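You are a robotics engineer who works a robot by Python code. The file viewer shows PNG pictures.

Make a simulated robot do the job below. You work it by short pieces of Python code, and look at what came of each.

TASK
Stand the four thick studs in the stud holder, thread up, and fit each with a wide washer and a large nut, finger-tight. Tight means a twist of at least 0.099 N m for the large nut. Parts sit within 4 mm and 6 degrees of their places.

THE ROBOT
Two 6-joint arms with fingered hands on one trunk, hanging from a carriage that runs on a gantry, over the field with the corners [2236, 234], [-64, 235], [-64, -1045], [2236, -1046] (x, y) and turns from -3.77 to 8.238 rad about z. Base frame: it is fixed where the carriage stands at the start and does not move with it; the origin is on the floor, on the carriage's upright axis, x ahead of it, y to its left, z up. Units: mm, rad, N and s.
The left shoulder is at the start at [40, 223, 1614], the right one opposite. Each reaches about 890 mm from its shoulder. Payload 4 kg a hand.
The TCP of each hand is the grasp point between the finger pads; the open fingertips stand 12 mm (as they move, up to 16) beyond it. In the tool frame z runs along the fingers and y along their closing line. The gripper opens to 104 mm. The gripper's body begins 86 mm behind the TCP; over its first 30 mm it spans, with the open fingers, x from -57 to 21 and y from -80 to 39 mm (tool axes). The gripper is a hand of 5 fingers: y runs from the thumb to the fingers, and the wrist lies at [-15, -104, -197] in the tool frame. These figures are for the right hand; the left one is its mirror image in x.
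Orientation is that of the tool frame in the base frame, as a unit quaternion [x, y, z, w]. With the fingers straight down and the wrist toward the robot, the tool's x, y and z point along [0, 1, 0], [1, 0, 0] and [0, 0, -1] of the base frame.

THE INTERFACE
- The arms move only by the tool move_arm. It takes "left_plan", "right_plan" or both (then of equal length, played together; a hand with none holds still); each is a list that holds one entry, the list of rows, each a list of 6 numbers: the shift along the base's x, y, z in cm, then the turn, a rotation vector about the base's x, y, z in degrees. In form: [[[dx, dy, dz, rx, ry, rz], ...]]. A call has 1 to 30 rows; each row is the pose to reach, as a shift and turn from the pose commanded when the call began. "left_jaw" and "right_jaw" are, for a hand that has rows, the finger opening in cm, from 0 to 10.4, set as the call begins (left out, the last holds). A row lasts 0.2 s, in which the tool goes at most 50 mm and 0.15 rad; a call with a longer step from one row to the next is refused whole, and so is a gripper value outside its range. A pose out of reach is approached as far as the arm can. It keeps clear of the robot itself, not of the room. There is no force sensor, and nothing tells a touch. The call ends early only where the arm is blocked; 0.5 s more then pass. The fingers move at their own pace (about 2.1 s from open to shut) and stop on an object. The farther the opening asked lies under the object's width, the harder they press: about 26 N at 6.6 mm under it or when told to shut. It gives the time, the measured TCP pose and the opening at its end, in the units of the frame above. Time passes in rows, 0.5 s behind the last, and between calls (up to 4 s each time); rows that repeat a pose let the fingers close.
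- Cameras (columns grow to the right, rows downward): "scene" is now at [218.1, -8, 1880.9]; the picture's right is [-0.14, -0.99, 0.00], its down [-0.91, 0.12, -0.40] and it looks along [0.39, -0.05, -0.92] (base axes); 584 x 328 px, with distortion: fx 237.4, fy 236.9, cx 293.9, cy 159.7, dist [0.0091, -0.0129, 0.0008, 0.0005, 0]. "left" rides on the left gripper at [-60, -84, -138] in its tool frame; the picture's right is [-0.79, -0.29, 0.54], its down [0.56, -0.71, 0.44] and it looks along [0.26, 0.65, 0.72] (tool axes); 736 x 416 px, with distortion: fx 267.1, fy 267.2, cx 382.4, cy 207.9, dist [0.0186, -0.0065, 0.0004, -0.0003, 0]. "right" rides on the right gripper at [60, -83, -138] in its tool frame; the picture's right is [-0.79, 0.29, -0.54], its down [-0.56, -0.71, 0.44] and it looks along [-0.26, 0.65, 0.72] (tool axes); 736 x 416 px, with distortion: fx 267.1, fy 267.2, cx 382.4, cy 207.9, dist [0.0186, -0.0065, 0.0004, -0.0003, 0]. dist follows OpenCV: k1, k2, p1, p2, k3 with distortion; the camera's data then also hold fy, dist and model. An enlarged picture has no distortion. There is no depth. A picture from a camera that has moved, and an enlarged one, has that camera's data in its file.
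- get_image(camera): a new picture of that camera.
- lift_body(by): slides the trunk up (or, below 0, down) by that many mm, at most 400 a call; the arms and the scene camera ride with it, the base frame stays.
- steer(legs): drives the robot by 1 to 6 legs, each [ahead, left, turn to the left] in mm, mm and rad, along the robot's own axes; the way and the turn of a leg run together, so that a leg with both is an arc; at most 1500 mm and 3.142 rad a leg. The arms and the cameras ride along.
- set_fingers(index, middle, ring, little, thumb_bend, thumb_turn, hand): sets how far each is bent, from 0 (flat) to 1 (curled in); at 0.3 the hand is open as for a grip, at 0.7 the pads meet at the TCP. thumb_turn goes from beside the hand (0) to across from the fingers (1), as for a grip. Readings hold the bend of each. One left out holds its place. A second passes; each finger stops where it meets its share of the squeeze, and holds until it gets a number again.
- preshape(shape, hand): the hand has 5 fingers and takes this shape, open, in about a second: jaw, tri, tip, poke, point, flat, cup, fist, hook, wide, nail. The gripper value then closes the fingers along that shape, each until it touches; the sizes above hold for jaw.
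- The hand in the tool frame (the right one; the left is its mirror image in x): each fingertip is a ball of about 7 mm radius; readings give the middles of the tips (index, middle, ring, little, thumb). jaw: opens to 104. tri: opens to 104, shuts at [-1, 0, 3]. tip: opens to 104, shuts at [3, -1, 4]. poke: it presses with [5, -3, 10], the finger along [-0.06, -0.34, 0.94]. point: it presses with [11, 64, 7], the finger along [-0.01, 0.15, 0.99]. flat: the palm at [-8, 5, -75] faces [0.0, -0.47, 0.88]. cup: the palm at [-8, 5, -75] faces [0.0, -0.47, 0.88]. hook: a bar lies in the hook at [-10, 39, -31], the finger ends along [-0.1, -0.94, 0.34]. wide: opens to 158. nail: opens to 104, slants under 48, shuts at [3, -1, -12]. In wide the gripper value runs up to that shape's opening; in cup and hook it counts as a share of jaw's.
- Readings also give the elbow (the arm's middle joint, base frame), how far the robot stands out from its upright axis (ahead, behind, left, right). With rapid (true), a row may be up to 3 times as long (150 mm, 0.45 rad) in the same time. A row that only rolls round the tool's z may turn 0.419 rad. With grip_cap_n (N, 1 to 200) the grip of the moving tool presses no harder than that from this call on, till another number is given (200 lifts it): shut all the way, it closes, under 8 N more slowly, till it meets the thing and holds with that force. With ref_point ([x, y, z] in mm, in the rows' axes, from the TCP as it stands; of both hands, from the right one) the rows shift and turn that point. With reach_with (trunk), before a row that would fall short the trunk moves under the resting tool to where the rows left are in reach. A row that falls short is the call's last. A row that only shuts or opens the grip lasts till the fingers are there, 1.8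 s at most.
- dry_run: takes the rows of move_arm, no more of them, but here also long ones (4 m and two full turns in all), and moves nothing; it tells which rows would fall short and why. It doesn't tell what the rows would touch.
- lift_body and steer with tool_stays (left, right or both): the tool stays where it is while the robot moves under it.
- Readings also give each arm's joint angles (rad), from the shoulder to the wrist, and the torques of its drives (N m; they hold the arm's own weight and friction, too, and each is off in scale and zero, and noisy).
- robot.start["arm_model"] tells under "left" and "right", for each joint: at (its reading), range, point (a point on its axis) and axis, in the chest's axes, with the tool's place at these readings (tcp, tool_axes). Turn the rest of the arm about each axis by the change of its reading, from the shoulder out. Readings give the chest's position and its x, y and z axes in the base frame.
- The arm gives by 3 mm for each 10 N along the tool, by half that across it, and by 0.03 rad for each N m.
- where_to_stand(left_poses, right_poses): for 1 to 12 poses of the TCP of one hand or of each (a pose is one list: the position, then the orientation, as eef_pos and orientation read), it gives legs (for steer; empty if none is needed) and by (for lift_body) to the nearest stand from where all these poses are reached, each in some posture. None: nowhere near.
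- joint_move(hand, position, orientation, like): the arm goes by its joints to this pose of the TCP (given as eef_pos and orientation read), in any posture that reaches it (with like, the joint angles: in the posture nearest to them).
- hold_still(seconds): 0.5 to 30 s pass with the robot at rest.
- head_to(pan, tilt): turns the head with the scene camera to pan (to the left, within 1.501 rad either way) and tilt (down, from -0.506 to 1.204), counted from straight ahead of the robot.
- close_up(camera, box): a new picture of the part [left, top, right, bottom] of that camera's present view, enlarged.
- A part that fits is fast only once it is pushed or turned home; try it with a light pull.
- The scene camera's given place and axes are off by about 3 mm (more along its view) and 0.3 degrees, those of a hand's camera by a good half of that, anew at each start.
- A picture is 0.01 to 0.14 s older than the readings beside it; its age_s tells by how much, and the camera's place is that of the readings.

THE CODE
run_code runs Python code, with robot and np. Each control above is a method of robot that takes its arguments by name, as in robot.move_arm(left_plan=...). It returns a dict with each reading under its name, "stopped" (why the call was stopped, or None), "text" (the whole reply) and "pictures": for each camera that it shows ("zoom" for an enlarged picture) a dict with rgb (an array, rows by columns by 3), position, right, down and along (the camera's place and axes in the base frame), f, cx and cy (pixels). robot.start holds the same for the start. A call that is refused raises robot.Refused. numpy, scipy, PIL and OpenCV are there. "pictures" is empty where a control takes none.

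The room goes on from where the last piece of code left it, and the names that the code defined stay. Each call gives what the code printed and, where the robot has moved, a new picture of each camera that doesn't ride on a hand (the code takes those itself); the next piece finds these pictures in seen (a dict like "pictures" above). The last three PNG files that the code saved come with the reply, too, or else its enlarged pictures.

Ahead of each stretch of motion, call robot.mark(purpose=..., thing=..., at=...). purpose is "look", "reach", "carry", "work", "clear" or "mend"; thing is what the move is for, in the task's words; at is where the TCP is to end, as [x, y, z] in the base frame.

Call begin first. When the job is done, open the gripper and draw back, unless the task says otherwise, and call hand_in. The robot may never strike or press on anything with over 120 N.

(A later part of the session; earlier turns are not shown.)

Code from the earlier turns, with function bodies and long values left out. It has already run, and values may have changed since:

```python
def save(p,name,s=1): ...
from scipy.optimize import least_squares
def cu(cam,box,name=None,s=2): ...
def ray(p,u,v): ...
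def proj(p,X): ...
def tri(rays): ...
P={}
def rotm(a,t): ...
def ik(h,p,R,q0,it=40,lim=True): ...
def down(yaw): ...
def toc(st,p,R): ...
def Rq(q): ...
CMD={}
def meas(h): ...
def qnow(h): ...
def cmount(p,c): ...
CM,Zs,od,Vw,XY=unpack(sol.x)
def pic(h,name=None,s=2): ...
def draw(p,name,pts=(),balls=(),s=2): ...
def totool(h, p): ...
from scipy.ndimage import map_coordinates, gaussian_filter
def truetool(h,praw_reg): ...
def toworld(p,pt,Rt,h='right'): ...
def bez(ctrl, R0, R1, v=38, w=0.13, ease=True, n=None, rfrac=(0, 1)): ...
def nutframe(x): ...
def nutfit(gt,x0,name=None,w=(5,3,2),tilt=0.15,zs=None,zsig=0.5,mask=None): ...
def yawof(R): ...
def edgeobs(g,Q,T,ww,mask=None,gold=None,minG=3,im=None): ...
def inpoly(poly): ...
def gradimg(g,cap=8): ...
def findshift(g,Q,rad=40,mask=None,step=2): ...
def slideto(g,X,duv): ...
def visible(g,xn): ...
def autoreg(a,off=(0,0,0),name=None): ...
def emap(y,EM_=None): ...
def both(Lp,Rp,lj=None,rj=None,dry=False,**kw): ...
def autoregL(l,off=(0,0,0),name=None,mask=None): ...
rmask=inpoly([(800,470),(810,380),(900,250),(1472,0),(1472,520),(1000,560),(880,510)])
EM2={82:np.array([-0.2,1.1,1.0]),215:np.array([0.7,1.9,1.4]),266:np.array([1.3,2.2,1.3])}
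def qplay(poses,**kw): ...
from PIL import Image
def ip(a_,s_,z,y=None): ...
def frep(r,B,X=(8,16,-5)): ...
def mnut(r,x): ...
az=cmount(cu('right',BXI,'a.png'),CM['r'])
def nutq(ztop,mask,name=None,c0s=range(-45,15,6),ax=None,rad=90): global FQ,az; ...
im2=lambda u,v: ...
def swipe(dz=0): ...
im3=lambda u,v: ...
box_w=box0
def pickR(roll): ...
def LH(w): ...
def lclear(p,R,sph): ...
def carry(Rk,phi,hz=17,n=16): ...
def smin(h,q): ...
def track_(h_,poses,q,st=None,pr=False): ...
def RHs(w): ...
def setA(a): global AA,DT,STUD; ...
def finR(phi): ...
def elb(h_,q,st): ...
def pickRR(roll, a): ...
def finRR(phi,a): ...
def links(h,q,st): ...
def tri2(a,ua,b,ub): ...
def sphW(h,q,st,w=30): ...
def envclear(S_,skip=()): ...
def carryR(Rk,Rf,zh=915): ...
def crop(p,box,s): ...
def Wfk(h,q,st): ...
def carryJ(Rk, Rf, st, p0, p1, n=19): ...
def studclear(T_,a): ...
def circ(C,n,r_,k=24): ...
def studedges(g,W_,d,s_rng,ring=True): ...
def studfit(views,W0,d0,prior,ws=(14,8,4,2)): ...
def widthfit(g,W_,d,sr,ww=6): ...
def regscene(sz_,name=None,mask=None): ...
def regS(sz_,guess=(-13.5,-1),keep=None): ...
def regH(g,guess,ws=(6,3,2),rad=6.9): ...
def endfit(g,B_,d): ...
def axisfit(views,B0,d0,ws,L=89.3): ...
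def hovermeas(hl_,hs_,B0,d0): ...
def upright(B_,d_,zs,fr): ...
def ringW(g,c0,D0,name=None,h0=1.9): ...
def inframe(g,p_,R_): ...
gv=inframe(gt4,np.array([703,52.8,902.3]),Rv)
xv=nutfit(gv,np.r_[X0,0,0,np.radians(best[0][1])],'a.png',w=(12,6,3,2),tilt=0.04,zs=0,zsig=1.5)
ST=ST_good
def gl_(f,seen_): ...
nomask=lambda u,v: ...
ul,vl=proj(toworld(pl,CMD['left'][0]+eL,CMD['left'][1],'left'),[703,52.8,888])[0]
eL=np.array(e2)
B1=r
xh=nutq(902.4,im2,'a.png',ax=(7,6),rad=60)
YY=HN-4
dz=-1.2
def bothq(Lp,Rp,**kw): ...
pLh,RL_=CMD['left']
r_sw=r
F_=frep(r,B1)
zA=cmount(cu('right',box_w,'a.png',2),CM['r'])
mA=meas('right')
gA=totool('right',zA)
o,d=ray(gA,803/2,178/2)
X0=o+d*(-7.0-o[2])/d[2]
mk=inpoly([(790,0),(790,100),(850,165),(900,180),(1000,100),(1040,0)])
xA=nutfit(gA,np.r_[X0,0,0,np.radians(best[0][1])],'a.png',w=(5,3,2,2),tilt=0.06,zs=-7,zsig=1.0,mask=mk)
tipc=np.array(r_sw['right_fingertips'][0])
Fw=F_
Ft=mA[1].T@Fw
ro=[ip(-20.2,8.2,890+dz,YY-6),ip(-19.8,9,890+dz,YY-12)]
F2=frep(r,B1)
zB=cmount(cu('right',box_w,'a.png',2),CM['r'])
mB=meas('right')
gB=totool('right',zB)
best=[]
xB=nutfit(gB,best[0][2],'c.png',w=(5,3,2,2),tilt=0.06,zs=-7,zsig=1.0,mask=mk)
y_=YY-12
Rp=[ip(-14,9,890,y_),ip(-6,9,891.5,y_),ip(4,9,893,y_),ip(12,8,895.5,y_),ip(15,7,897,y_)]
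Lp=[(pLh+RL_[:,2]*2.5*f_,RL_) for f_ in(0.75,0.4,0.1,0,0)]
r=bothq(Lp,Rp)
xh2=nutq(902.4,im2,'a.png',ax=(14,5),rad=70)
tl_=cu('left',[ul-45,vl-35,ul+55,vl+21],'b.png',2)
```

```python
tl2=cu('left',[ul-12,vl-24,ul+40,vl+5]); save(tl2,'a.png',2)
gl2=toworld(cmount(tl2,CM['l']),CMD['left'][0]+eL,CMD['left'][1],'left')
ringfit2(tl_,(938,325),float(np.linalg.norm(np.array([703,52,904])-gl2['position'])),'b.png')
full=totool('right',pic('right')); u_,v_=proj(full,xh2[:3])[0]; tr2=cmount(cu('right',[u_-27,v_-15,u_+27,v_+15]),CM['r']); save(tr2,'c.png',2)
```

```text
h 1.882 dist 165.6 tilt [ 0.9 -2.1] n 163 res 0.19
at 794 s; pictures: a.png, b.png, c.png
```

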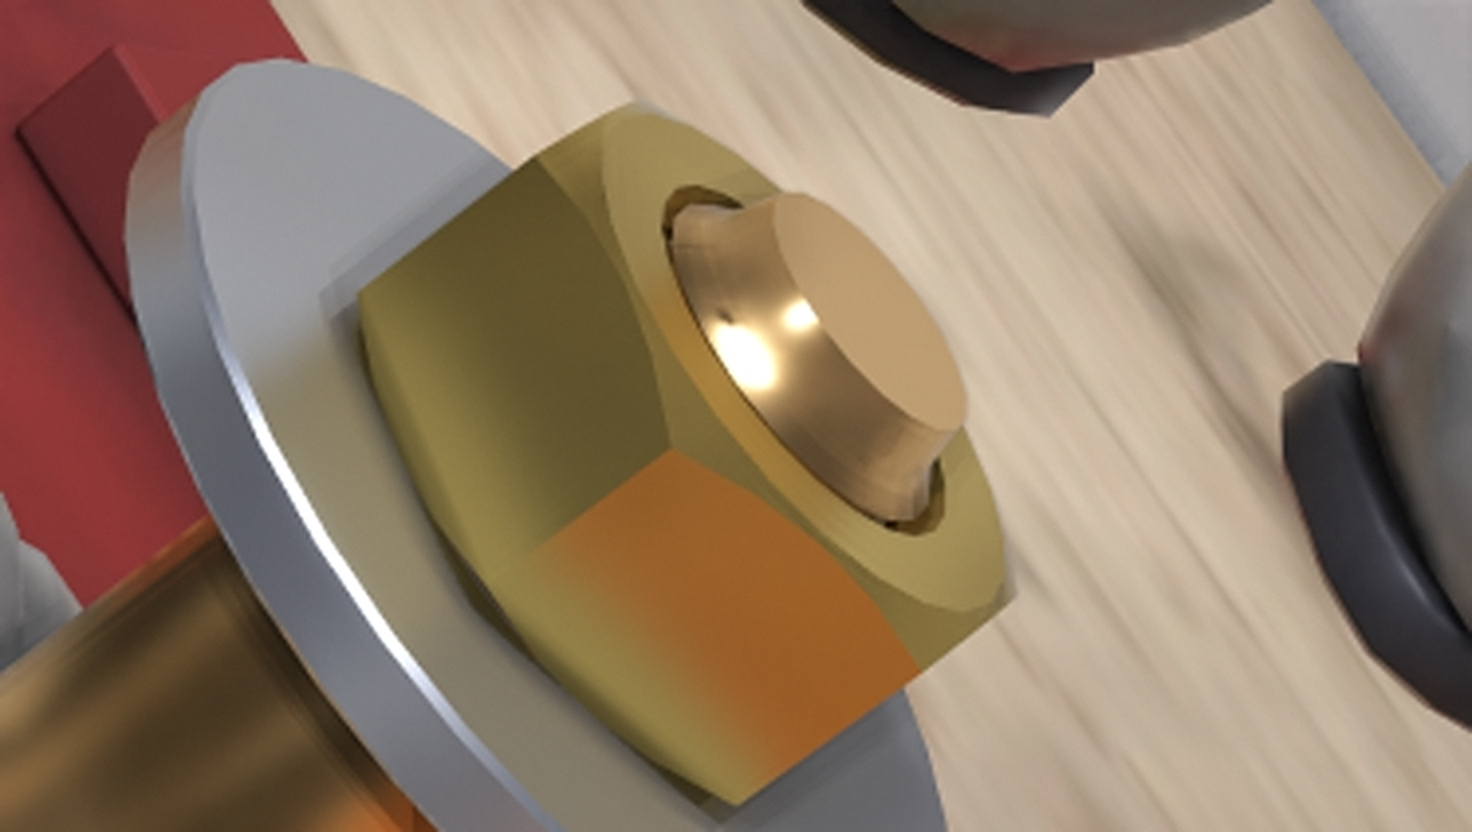

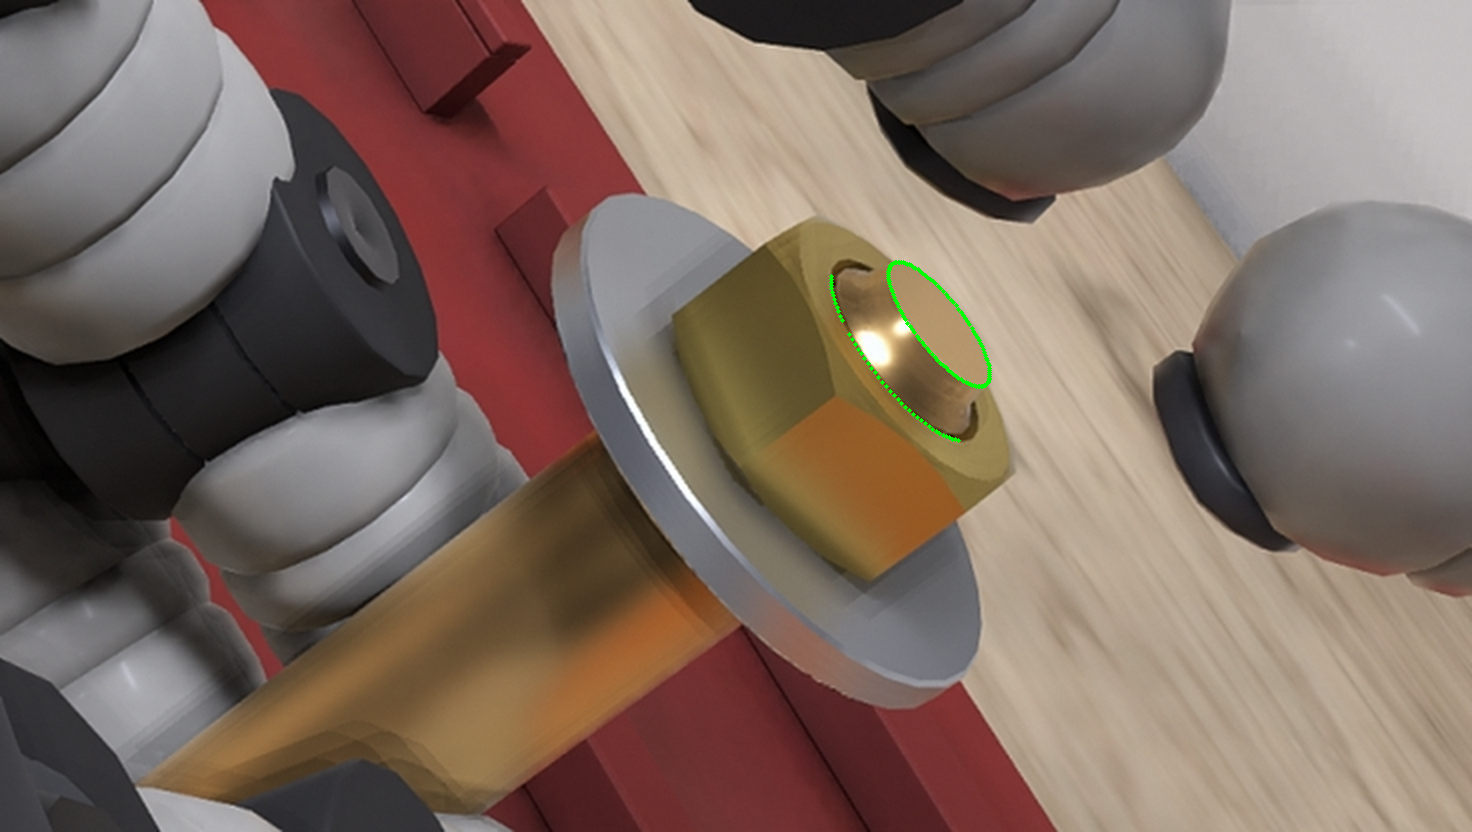

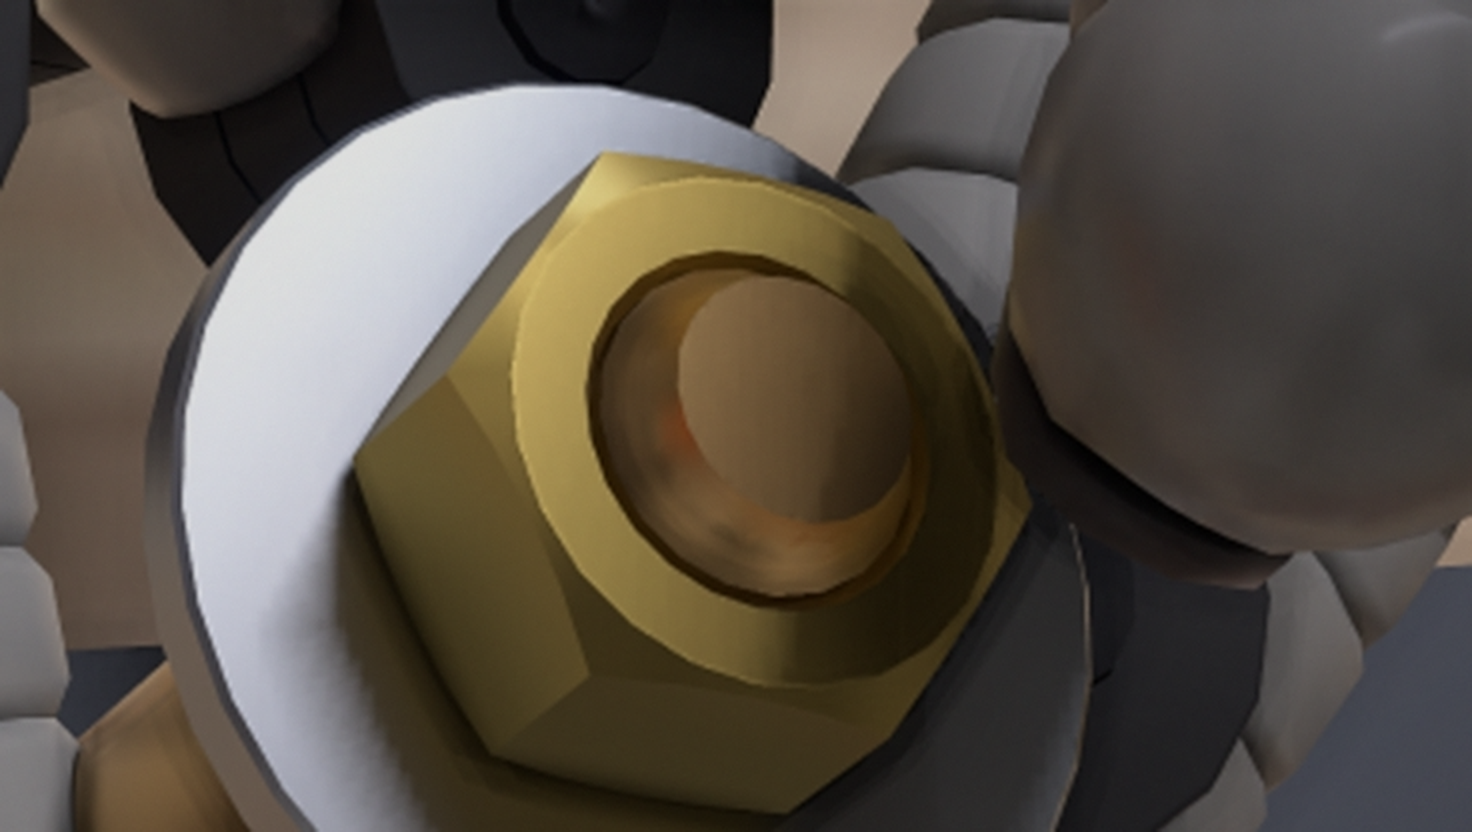

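```python
def polyphase(g,x,hz,rad,mask=None,ww=2.5,Ns=(12,14,16,18,20,24,28,32,36,40,48),minG=2,lab=''):
    X,a,b_,n=nutframe(x); im=gaussian_filter(g['rgb'].astype(float),(0.6,0.6,0)); t_=np.radians(np.arange(0,360,1.0)); Rg=np.cos(t_)[:,None]*a+np.sin(t_)[:,None]*b_; Tg=-np.sin(t_)[:,None]*a+np.cos(t_)[:,None]*b_
    Bs=np.c_[np.ones_like(t_),np.cos(t_),np.sin(t_),np.cos(2*t_),np.sin(2*t_)]; c=np.r_[rad,0,0,0,0]; geo=lambda r_:X+n*hz+Rg*r_[:,None]
    for w_ in(ww*2.5,ww*1.5,ww,ww):
        Q=geo(Bs@c); ok,O,N=edgeobs(g,Q,Tg,w_,mask,None,minG,im=im); uv=proj(g,Q); k=np.sum((proj(g,geo(Bs@c+0.1))-uv)*N,1)/0.1; dr=np.sum((O-uv)*N,1)/k
        s=least_squares(lambda c2:(Bs[ok]@c2-dr[ok]),np.zeros(5),loss='cauchy',f_scale=0.04); c=c+s.x; res=dr-Bs@s.x
    ok&=np.abs(res)<0.12; out=[]
    from scipy.ndimage import gaussian_filter1d
    tr=gaussian_filter1d(res*ok,10,mode='wrap')/np.maximum(gaussian_filter1d(ok*1.,10,mode='wrap'),0.05); res=res-tr
    for N_ in Ns: z_=np.sum(res[ok]*np.exp(1j*N_*t_[ok]))/ok.sum()*2; out.append((round(abs(z_)*1000),N_,round(np.degrees(np.angle(z_))/N_%(360/N_),1)))
    out.sort(reverse=True); print(lab,'r',c[0].round(2),'n',ok.sum(),out[:3]); return geo(Bs@c)[ok]
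gN=totool('right',tr2); xN=nutfit(gN,xh2,None,w=(6,3,2),tilt=0.06,zs=xh2[2],zsig=0.5)
gz2=totool('right',az)
def canon(x,ref): x=x.copy(); x[5]=np.radians((np.degrees(x[5])-ref+30)%60-30+ref); return x
for lab,g_,x_,m_ in(('before',gv,xv,None),('loadA',gA,xA,mk),('loadB',gB,xB,mk),('after',gz2,xh2,None),('after zoom',gN,xN,None)):
    pts=polyphase(g_,x_,-6.4,11.6,m_,lab=lab+' washer')
    p2=polyphase(g_,x_,1.85,2.95,m_,ww=1.6,lab=lab+' tip',minG=0.8)
    if lab in('before','loadB','after zoom'): draw(g_,{'before':'a.png','loadB':'b.png','after zoom':'c.png'}[lab],pts=list(pts[::2])+list(p2[::6]))
```

```text
nut [13.71  7.48 -3.78] tilt deg [2.9  0.22] corner -20.6 n 224 res 0.26
before washer r 11.77 n 285 [(10, 32, np.float64(3.9)), (5, 36, np.float64(5.6)), (5, 18, np.float64(12.0))]
before tip r 2.97 n 343 [(13, 20, np.float64(12.0)), (4, 40, np.float64(2.3)), (4, 28, np.float64(8.8))]
loadA washer r 11.82 n 279 [(8, 16, np.float64(3.8)), (7, 40, np.float64(0.7)), (7, 32, np.float64(4.0))]
loadA tip r 2.97 n 253 [(13, 18, np.float64(18.4)), (12, 12, np.float64(13.1)), (10, 20, np.float64(12.7))]
loadB washer r 11.77 n 255 [(12, 20, np.float64(4.1)), (12, 12, np.float64(16.7)), (11, 32, np.float64(3.2))]
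loadB tip r 2.97 n 332 [(12, 20, np.float64(10.8)), (12, 16, np.float64(12.4)), (6, 24, np.float64(2.3))]
after washer r 11.79 n 280 [(14, 32, np.float64(3.4)), (9, 14, np.float64(2.4)), (7, 16, np.float64(14.2))]
after tip r 2.97 n 290 [(11, 20, np.float64(13.5)), (9, 14, np.float64(20.6)), (7, 12, np.float64(10.6))]
after zoom washer r 11.64 n 217 [(14, 32, np.float64(4.0)), (7, 16, np.float64(16.4)), (6, 36, np.float64(1.1))]
after zoom tip r 2.97 n 344 [(12, 20, np.float64(10.3)), (4, 40, np.float64(0.8)), (3, 18, np.float64(17.2))]
at 794 s; pictures: a.png, b.png, c.png
```

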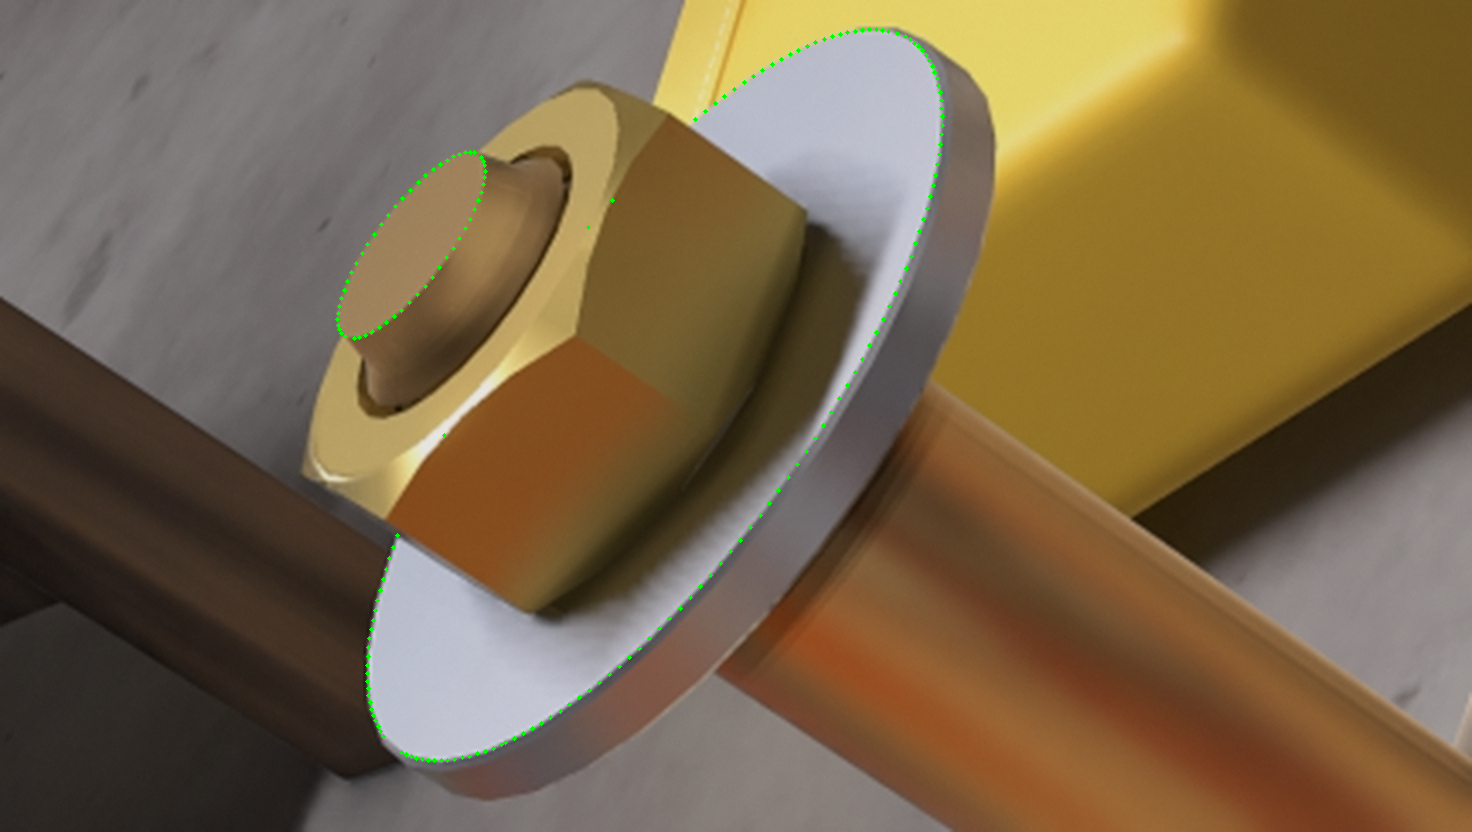

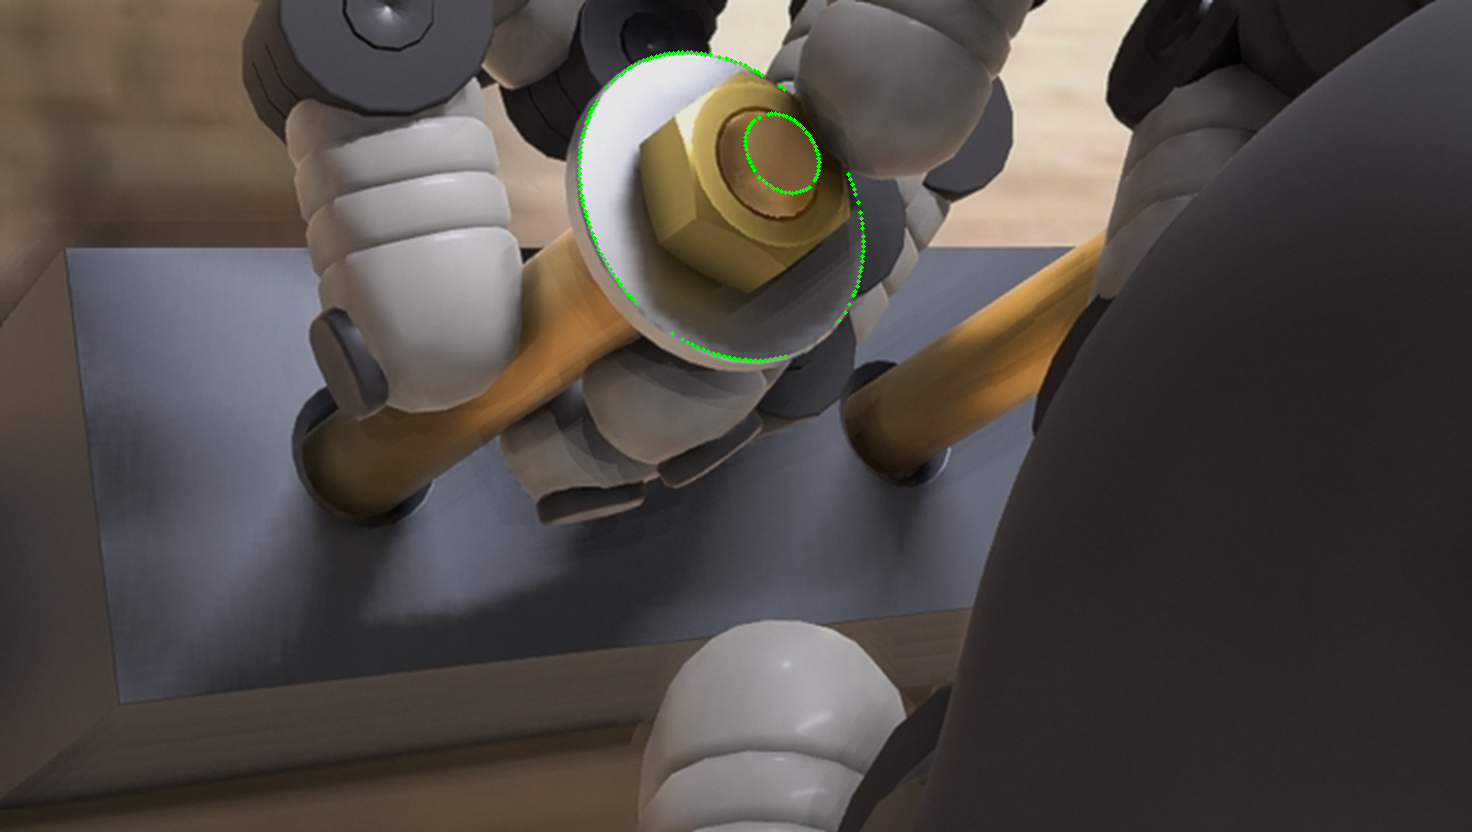

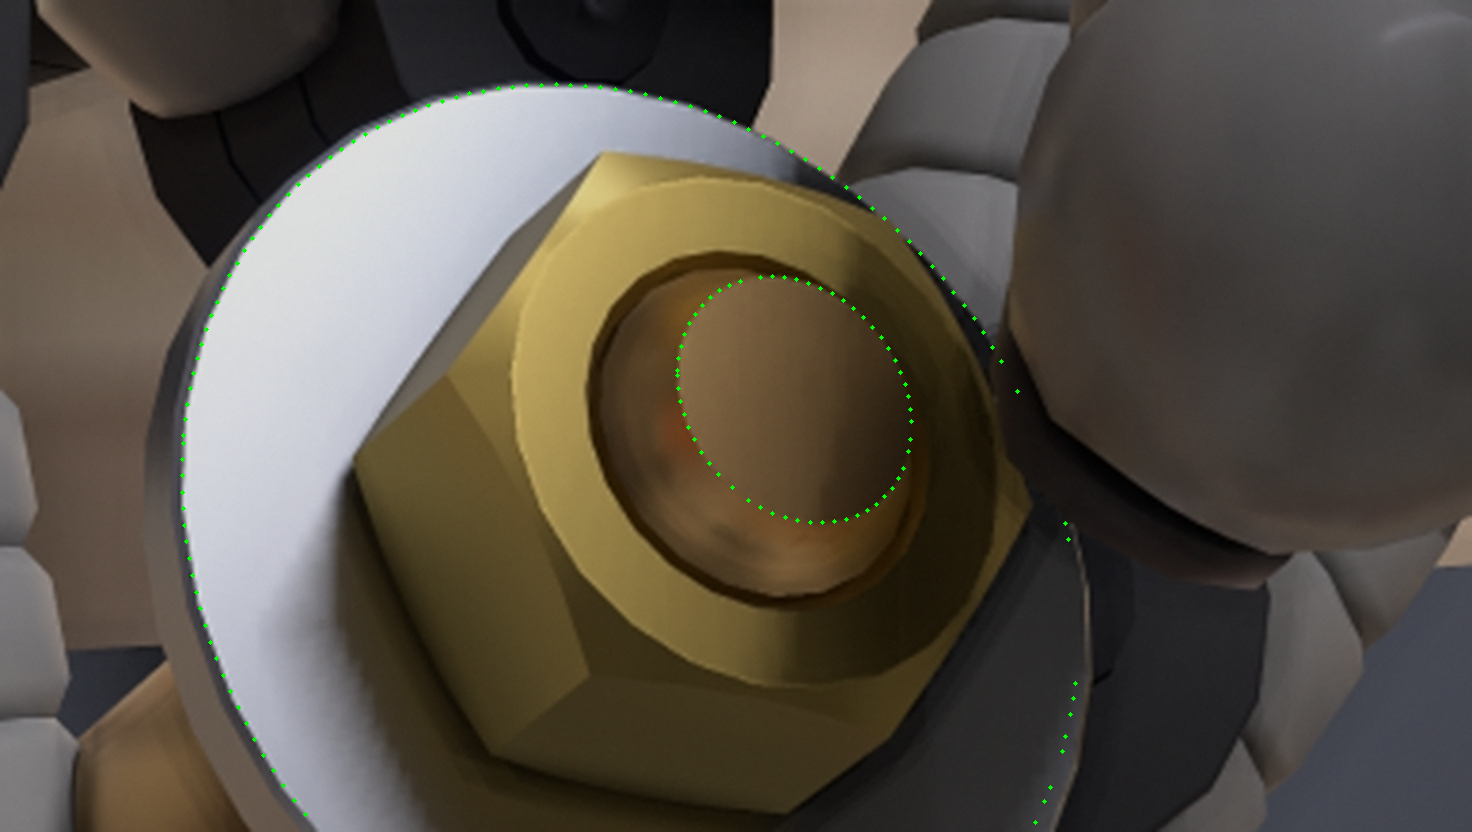

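```python
p0,R0=CMD['right']; pL,RL_=CMD['left']
Rend=rotm(np.array([0,1.,0]),np.radians(14))@down(232); pend=np.array([725,120,1005.])
Rp=[(p0+[0,0,3],R0),(p0+[0,0,12],R0)]+bez([p0+[0,0,12],p0+[0,3,70],pend],R0,Rend,v=26,ease=True)
n_=len(Rp); ds=np.interp(np.arange(n_),[0,1,2,3,n_-2,n_-1],[0,2,9,22,88,95]); Lp=[(pL-RL_[:,2]*d_+np.array([0.42,0,0.1])*max(0,d_-25),RL_) for d_ in ds]
q=np.array(qnow('right')); ql=np.array(qnow('left')); mn={}
for (p_,R_),(pl_,Rl_) in zip(Rp,Lp):
    q,ok=ik('right',*toc(ST,p_,R_),q,lim=False); ql,ok2=ik('left',*toc(ST,pl_,Rl_),ql,lim=False); print(p_.round(),q.round(2),ok,pl_.round(),ql.round(2),ok2)
    for k_,v_ in envclear(sphW('right',q,ST,50)+sphW('left',ql,ST,40)).items(): mn[k_]=min(mn.get(k_,(999,'')),v_)
print(mn); print(both(Lp,Rp,dry=True))
```

```text
[697.  61. 899.] [ 0.9   0.03  1.25  0.57 -1.73 -0.8 ] True [704.  50. 871.] [ 0.86 -0.34  0.67  1.2  -0.9  -0.01] True
[697.  61. 908.] [ 0.91  0.03  1.25  0.57 -1.75 -0.79] True [704.  48. 872.] [ 0.86 -0.34  0.67  1.2  -0.91 -0.01] True
[697.  62. 920.] [ 0.91  0.04  1.3   0.57 -1.76 -0.78] True [702.  41. 873.] [ 0.85 -0.33  0.69  1.2  -0.92  0.  ] True
[700.  69. 944.] [ 0.9   0.06  1.38  0.6  -1.79 -0.76] True [698.  29. 875.] [ 0.85 -0.31  0.72  1.2  -0.94  0.02] True
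[705.  80. 965.] [ 0.89  0.09  1.46  0.63 -1.8  -0.74] True [699.   8. 880.] [ 0.79 -0.29  0.85  1.16 -0.99  0.09] True
[713.  95. 984.] [ 0.88  0.14  1.55  0.69 -1.81 -0.72] True [702. -13. 886.] [ 0.74 -0.27  0.97  1.14 -1.04  0.15] True
[ 721.  113. 1000.] [ 0.86  0.2   1.62  0.75 -1.81 -0.7 ] True [705. -33. 892.] [ 0.7  -0.24  1.06  1.13 -1.09  0.2 ] True
[ 725.  120. 1005.] [ 0.85  0.23  1.65  0.78 -1.8  -0.69] True [706. -40. 893.] [ 0.69 -0.23  1.08  1.13 -1.1   0.21] True
{'table': (24, 'hand'), 'holder': (14, 'hand'), 'tab': (55, 'hand'), 'rack': (106, 'hand'), 'tray': (85, 'e4'), 'T1': (112, 'hand'), 'T1w': (105, 'hand'), 'T2': (55, 'hand'), 'T2w': (48, 'hand'), 'T3': (4, 'hand'), 'T3w': (3, 'hand'), 'anch': (70, 'e4'), 'bbox': (95, 'el'), 'sign': (189, 'el')}
every row is in reach
at 794 s; pictures: scene
```

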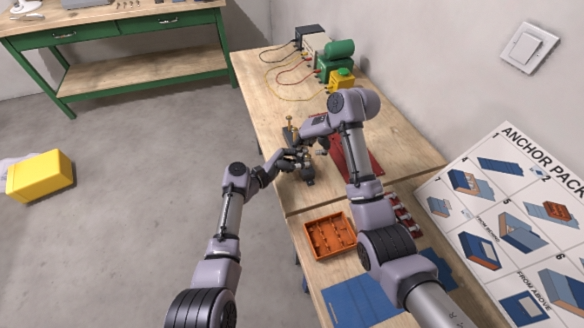

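```python
robot.mark(purpose='clear',thing='large nut and its thick stud',at=pend.round().tolist())
r=both(Lp,Rp,lj=31,rj=34)
pl=pic('left','a.png'); pr=pic('right','b.png')
ps=robot.get_image(camera='scene')['pictures']['scene']; us,vs=proj(ps,[615,50,860])[0]; cu('scene',[us-65,vs-37,us+65,vs+37],'c.png',2)
```

```text
t=796.6 left p=[705.2 -40.5 893.3] w=32.0 q=[ 0.69 -0.23  1.08  1.13 -1.1   0.22] err=[-0.74 -0.49  0.  ] rot=[-0.19 -0.15  0.34]
t=796.6 right p=[ 726.   121.6 1007.7] w=34.3 q=[ 0.86  0.24  1.65  0.8  -1.81 -0.69] err=[1.  1.6 2.7] rot=[-0.26 -0.15  0.65]
at 797 s; pictures: scene, a.png, b.png, c.png
```

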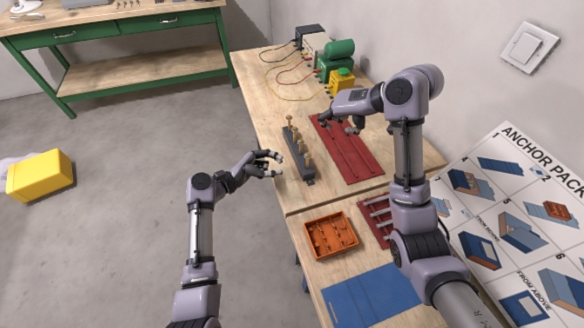

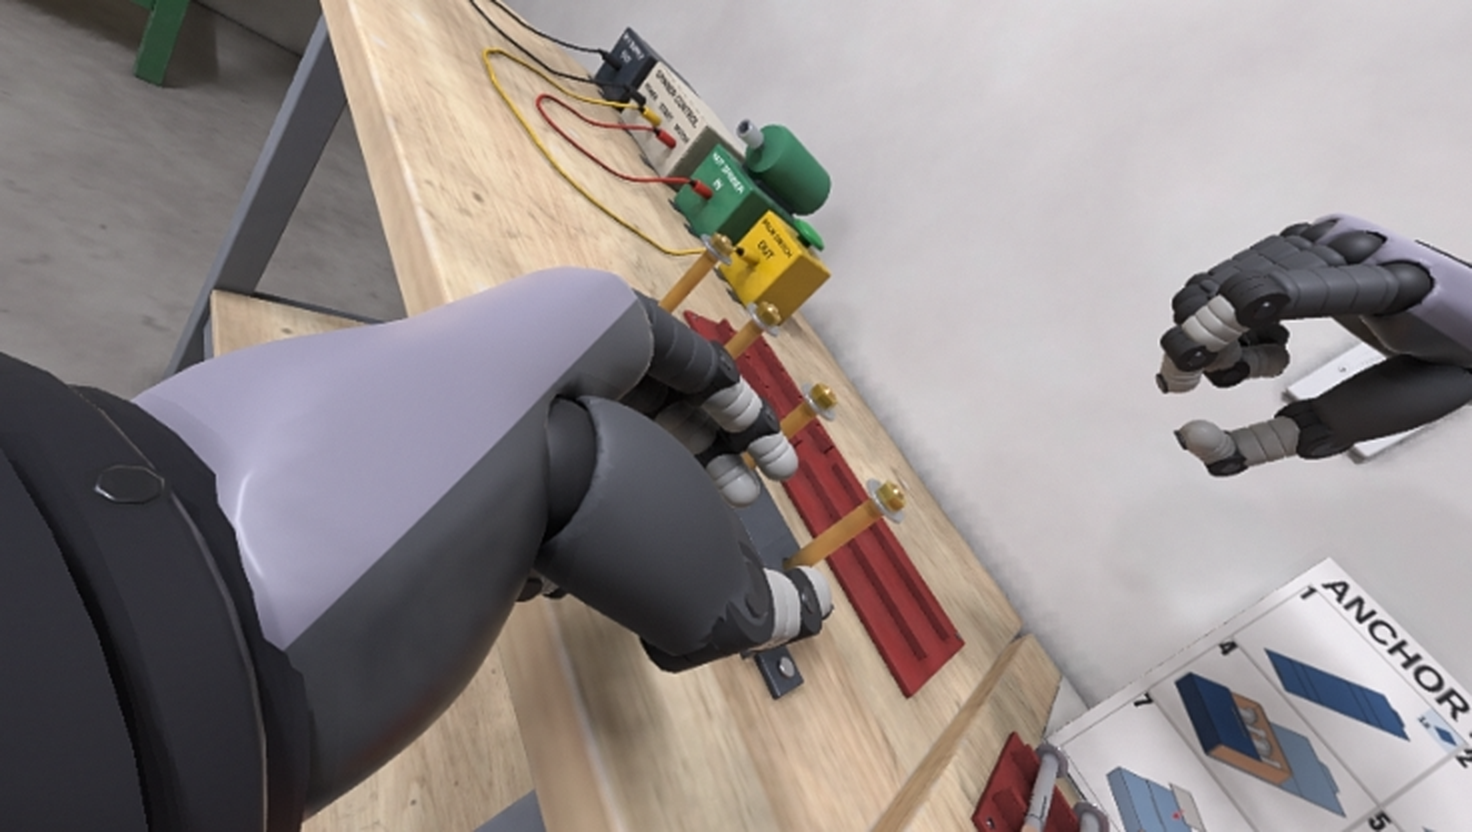

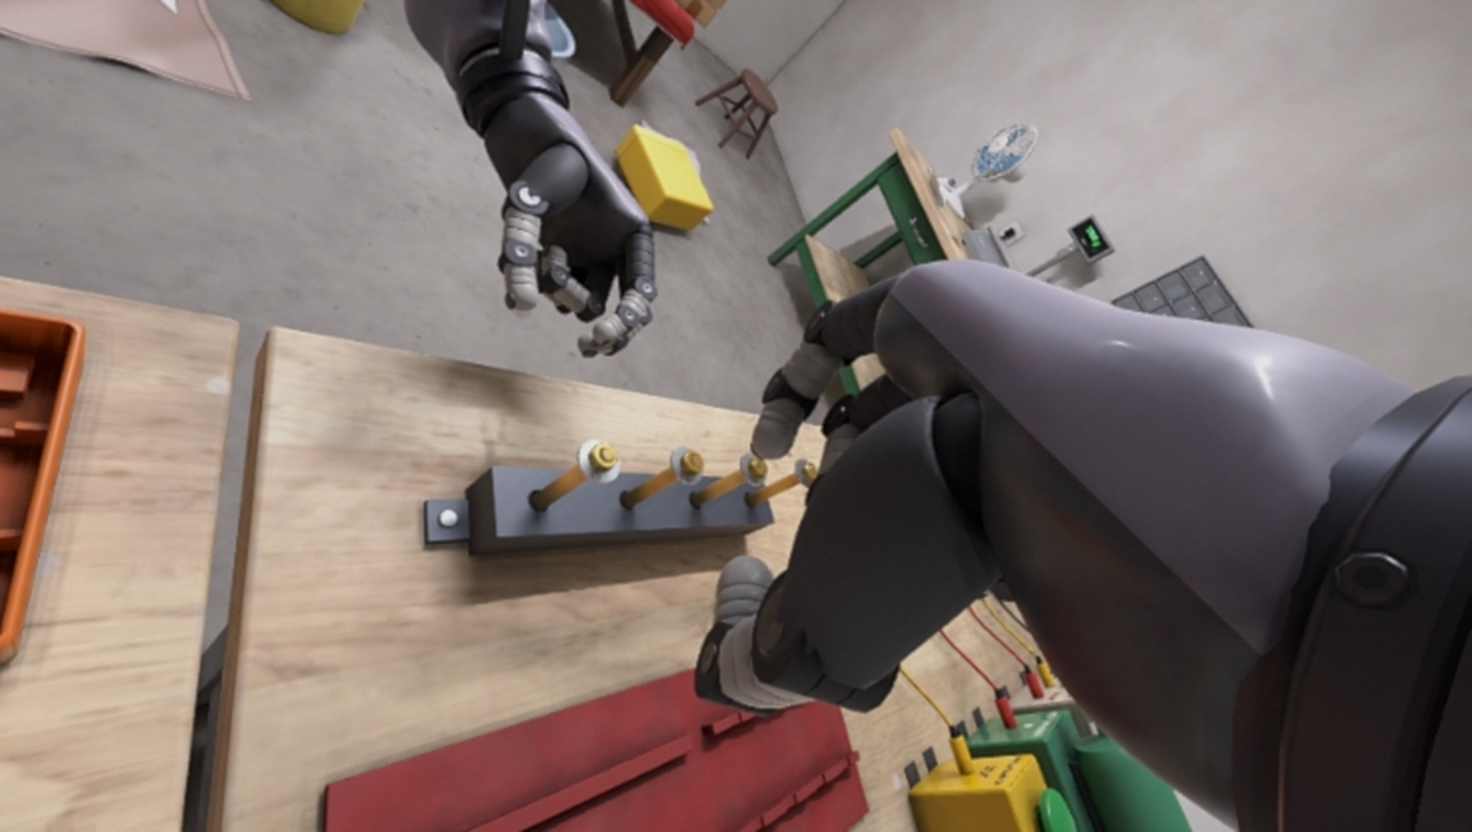

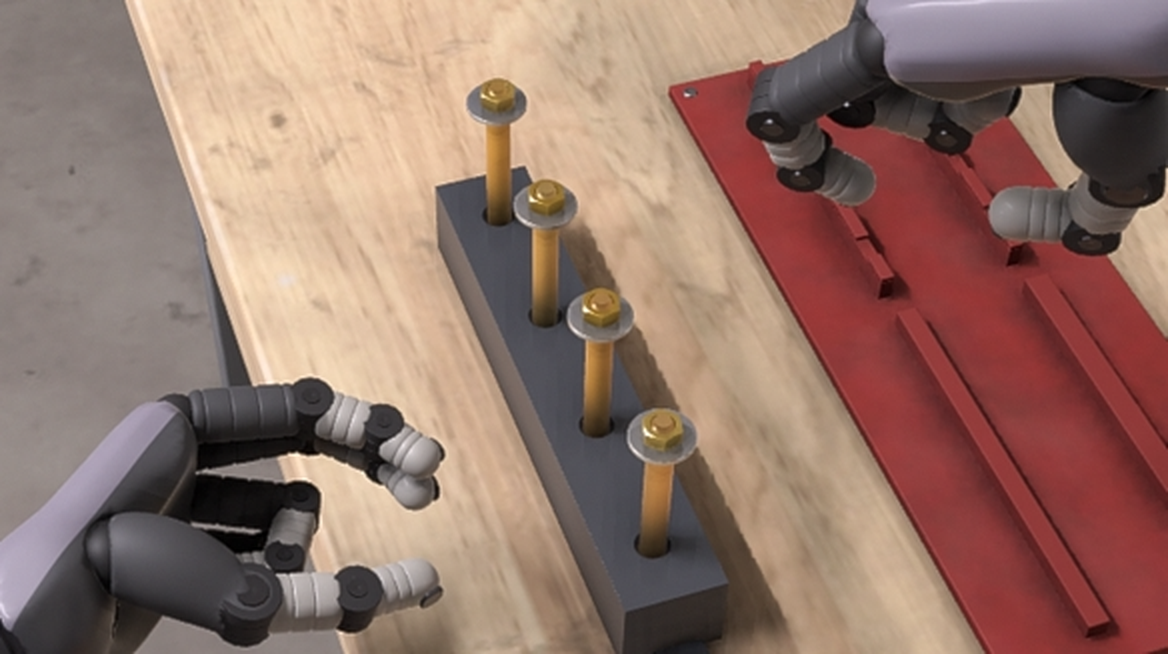

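```python
e4_,gL=autoregL(pl,eL,None,rmask); ptL,RtL=truetool('left',gL)
LS=LH(31); e5_,gR=autoreg(pr,emap(232,EM2)); ptR,RtR=truetool('right',gR)
tiles=[]
def findtip(g,X):
    im=gradimg(g); t_=np.arange(0,2*np.pi,np.pi/20); Rg=np.c_[np.cos(t_),np.sin(t_),0*t_]; e=g['position']-X; e[2]=0; near=Rg@e/np.linalg.norm(e)>-0.3
    uv=proj(g,np.r_[X+2.95*Rg,X-[0,0,1.85]+4.25*Rg[near]]); best=max((map_coordinates(im,[uv[:,1]+dv,uv[:,0]+du],order=1).mean(),du,dv) for du in range(-40,41,1) for dv in range(-30,31,1))
    return proj(g,X)[0]+best[1:]
for T in('T1','T2','T3','T4'):
    X=np.r_[P[T][:2],904.2]; u_,v_=proj(gL,X-[0,0,4])[0]; g_=toworld(cmount(cu('left',[u_-27,v_-15,u_+27,v_+15]),CM['l']),ptL,RtL,'left')
    c_=findtip(g_,X); print(T,end=' '); ringW(g_,c_*2+0.5,np.linalg.norm(X-g_['position']))
    o,d=ray(g_,*c_); print('   ray passes the nominal tip by',np.linalg.norm(np.cross(X-o,d)).round(1),'mm; z at the hole axis',round(float((o+d*((X-o)[:2]@d[:2])/(d[:2]@d[:2]))[2]),1))
    tiles.append(g_['rgb'].astype(np.uint8))
Image.fromarray(np.vstack([np.hstack(tiles[:2]),np.hstack(tiles[2:])])).save('a.png')
cu('right',[265,200,425,290],'b.png',2); cu('scene',[270,170,490,328],'c.png',2)
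```

```text
L true-cmd [-2.55  8.01  0.03] rot [-0.72 -0.12 -0.01] n 98 res 0.16
true-cmd [3.53 2.21 0.12] rot [-0.11  0.05  0.46] n 191 res 0.17
T1 h 1.466 k 1.008 tilt [-2.6 -6.7] n 62 res 0.5
   ray passes the nominal tip by 2.9 mm; z at the hole axis 904.7
T2 h 1.577 k 1.021 tilt [-4.3 -2.4] n 88 res 0.51
   ray passes the nominal tip by 1.4 mm; z at the hole axis 905.1
T3 h 2.09 k 0.917 tilt [-2.5 -1.2] n 90 res 0.39
   ray passes the nominal tip by 1.3 mm; z at the hole axis 905.5
T4 h 1.947 k 0.938 tilt [-0.   0.8] n 135 res 0.19
   ray passes the nominal tip by 2.7 mm; z at the hole axis 907.0
at 797 s; pictures: a.png, b.png, c.png
```

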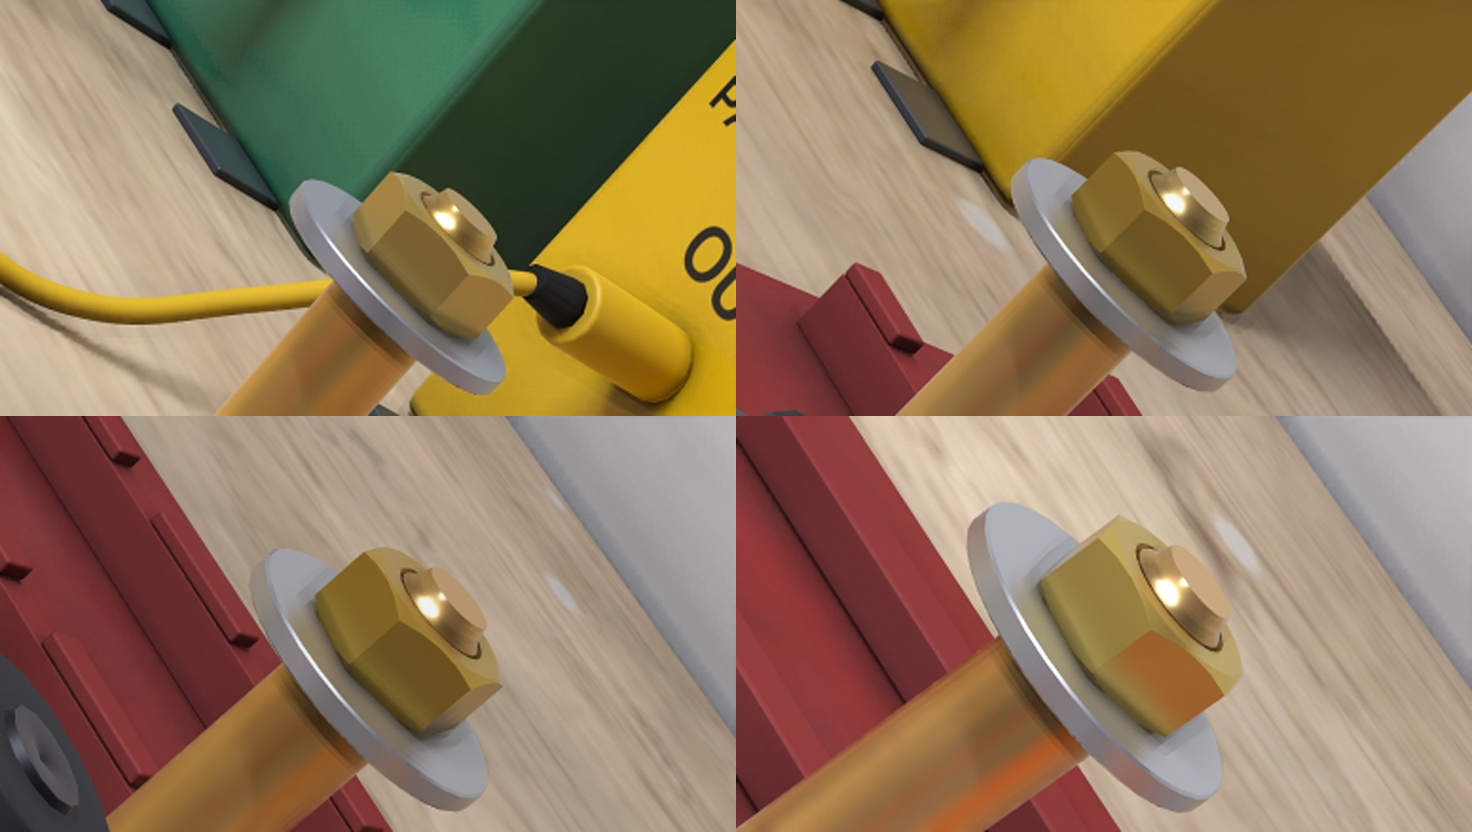

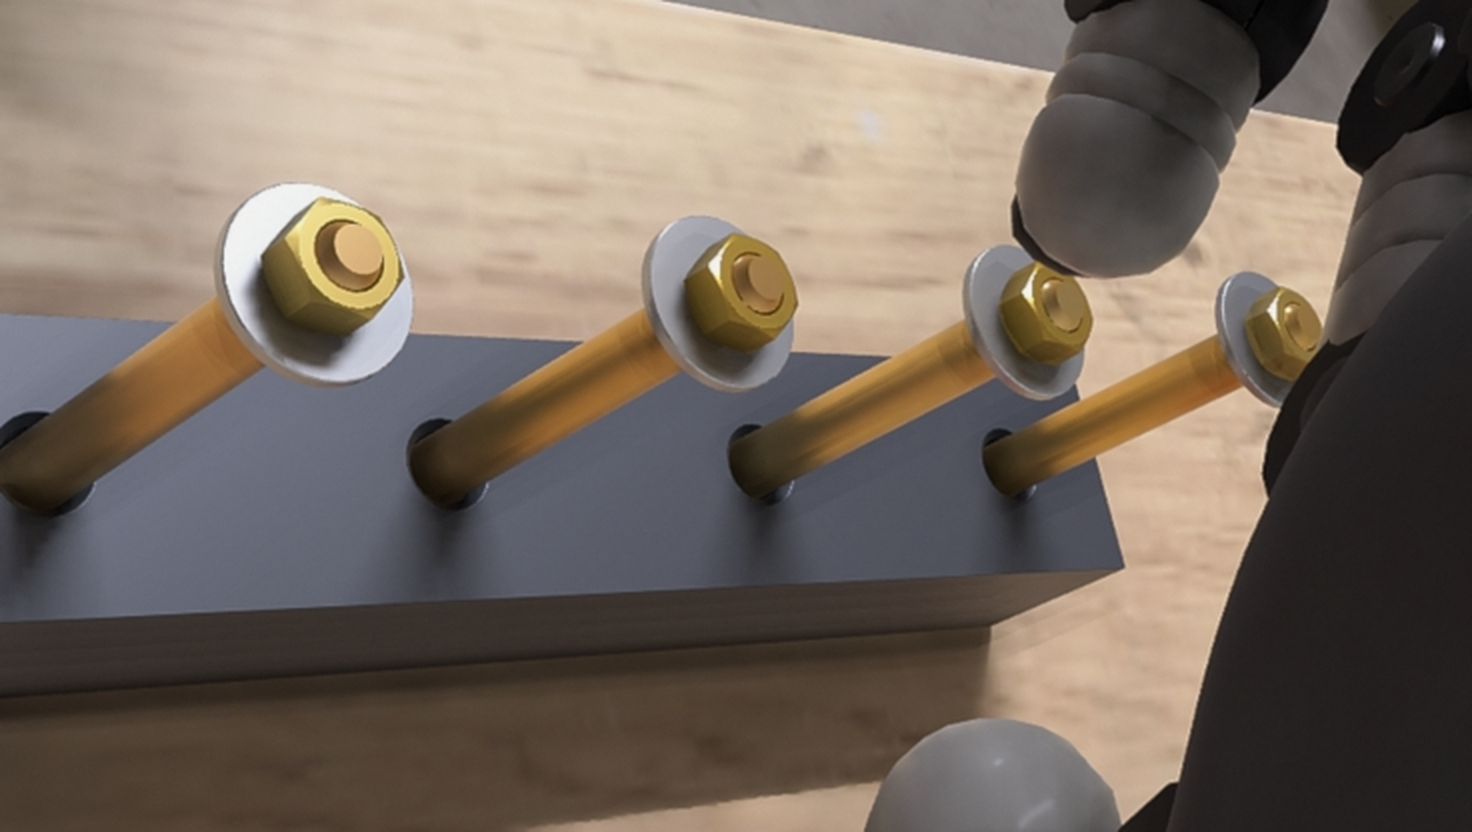

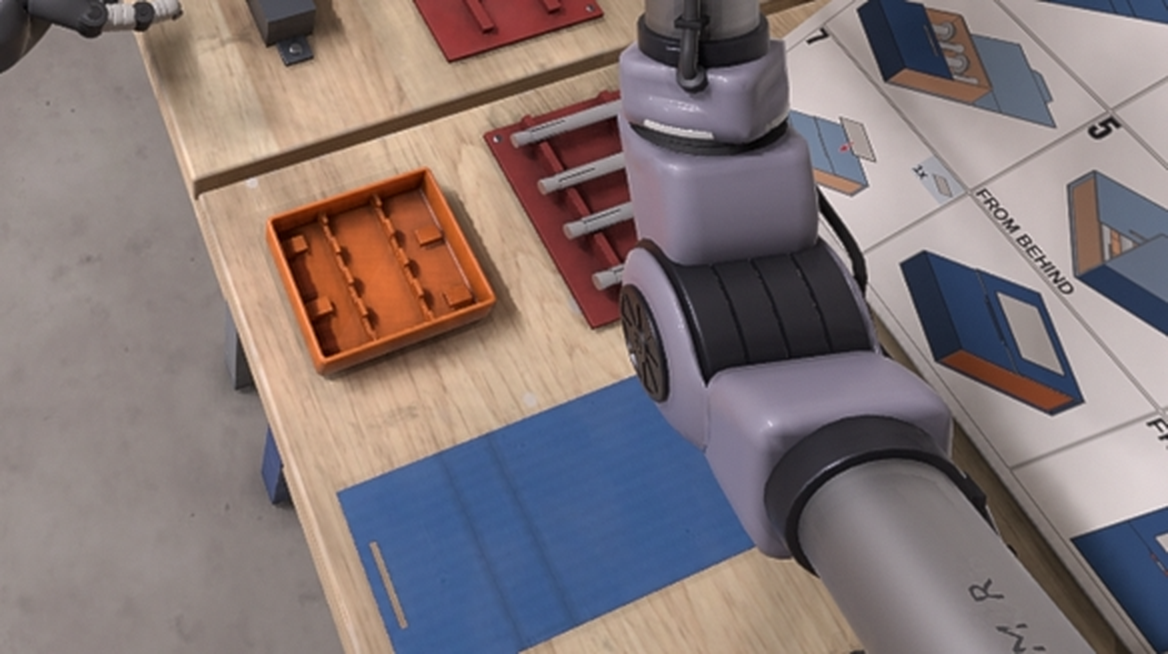

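```python
tipsL={'T1':(469,224),'T2':(467,196),'T3':(457,182),'T4':(465,167)}; tipsR={'T4':(358,248),'T3':(765,281),'T2':(1066,302),'T1':(1305,325)}; tipsS={'T1':(497,87),'T2':(546,188),'T3':(601,299),'T4':(663,420)}
gz_=toworld(cmount(cu('right',[265,200,425,290]),CM['r']),ptR,RtR)
gs_=cu('scene',[us-65,vs-37,us+65,vs+37]); hS={'T1':(497,215),'T2':(545,317),'T3':(597,427),'T4':(653,545)}
off=np.mean([np.array(hS[T])/2-proj(gs_,np.r_[P[T][:2],834.5])[0] for T in hS],0); print('scene offset',off)
tl_=[]
for T in('T1','T2','T3','T4'):
    X=np.r_[P[T][:2],904.2]; u_,v_=proj(gL,X-[0,0,4])[0]; g_=toworld(cmount(cu('left',[u_-27,v_-15,u_+27,v_+15]),CM['l']),CMD['left'][0]+eL,CMD['left'][1],'left')
    print(T,end=' '); ringW(g_,np.array(tipsL[T])*2+0.5,np.linalg.norm(X-g_['position']),'t.png'); tl_.append(np.array(Image.open('t.png'))[150:650,600:1300])
    Xt,er=tri([ray(g_,*tipsL[T]),ray(gz_,tipsR[T][0]/2,tipsR[T][1]/2),ray(gs_,*(np.array(tipsS[T])/2-off))]); print('   tip',Xt.round(1),'off',(Xt-X).round(1),'rays',np.round(er,1),'lean',round(float(np.degrees(np.linalg.norm((Xt-X)[:2])/85)),1))
Image.fromarray(np.vstack([np.hstack(tl_[:2]),np.hstack(tl_[2:])])).save('a.png')
```

```text
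scene offset [-9.43 -1.33]
T1 h 1.6 k 1.031 tilt [-0.1  5.2] n 86 res 0.39
   tip [523.5  53.8 904.3] off [1.  1.2 0.1] rays [0.7 0.7 1.3] lean 1.0
T2 h 1.953 k 0.962 tilt [ 0.1 -0. ] n 138 res 0.18
   tip [583.2  53.  904.7] off [0.6 0.3 0.5] rays [0.4 1.  1.1] lean 0.4
T3 h 1.92 k 0.962 tilt [0. 0.] n 136 res 0.19
   tip [642.3  53.1 904.4] off [-0.4  0.3  0.2] rays [0.3 0.8 0.8] lean 0.3
T4 h 1.951 k 0.961 tilt [0.1 0. ] n 134 res 0.19
   tip [702.3  53.2 904.6] off [-0.7  0.4  0.4] rays [0.2 0.5 0.7] lean 0.5
at 797 s; pictures: t.png, a.png
```

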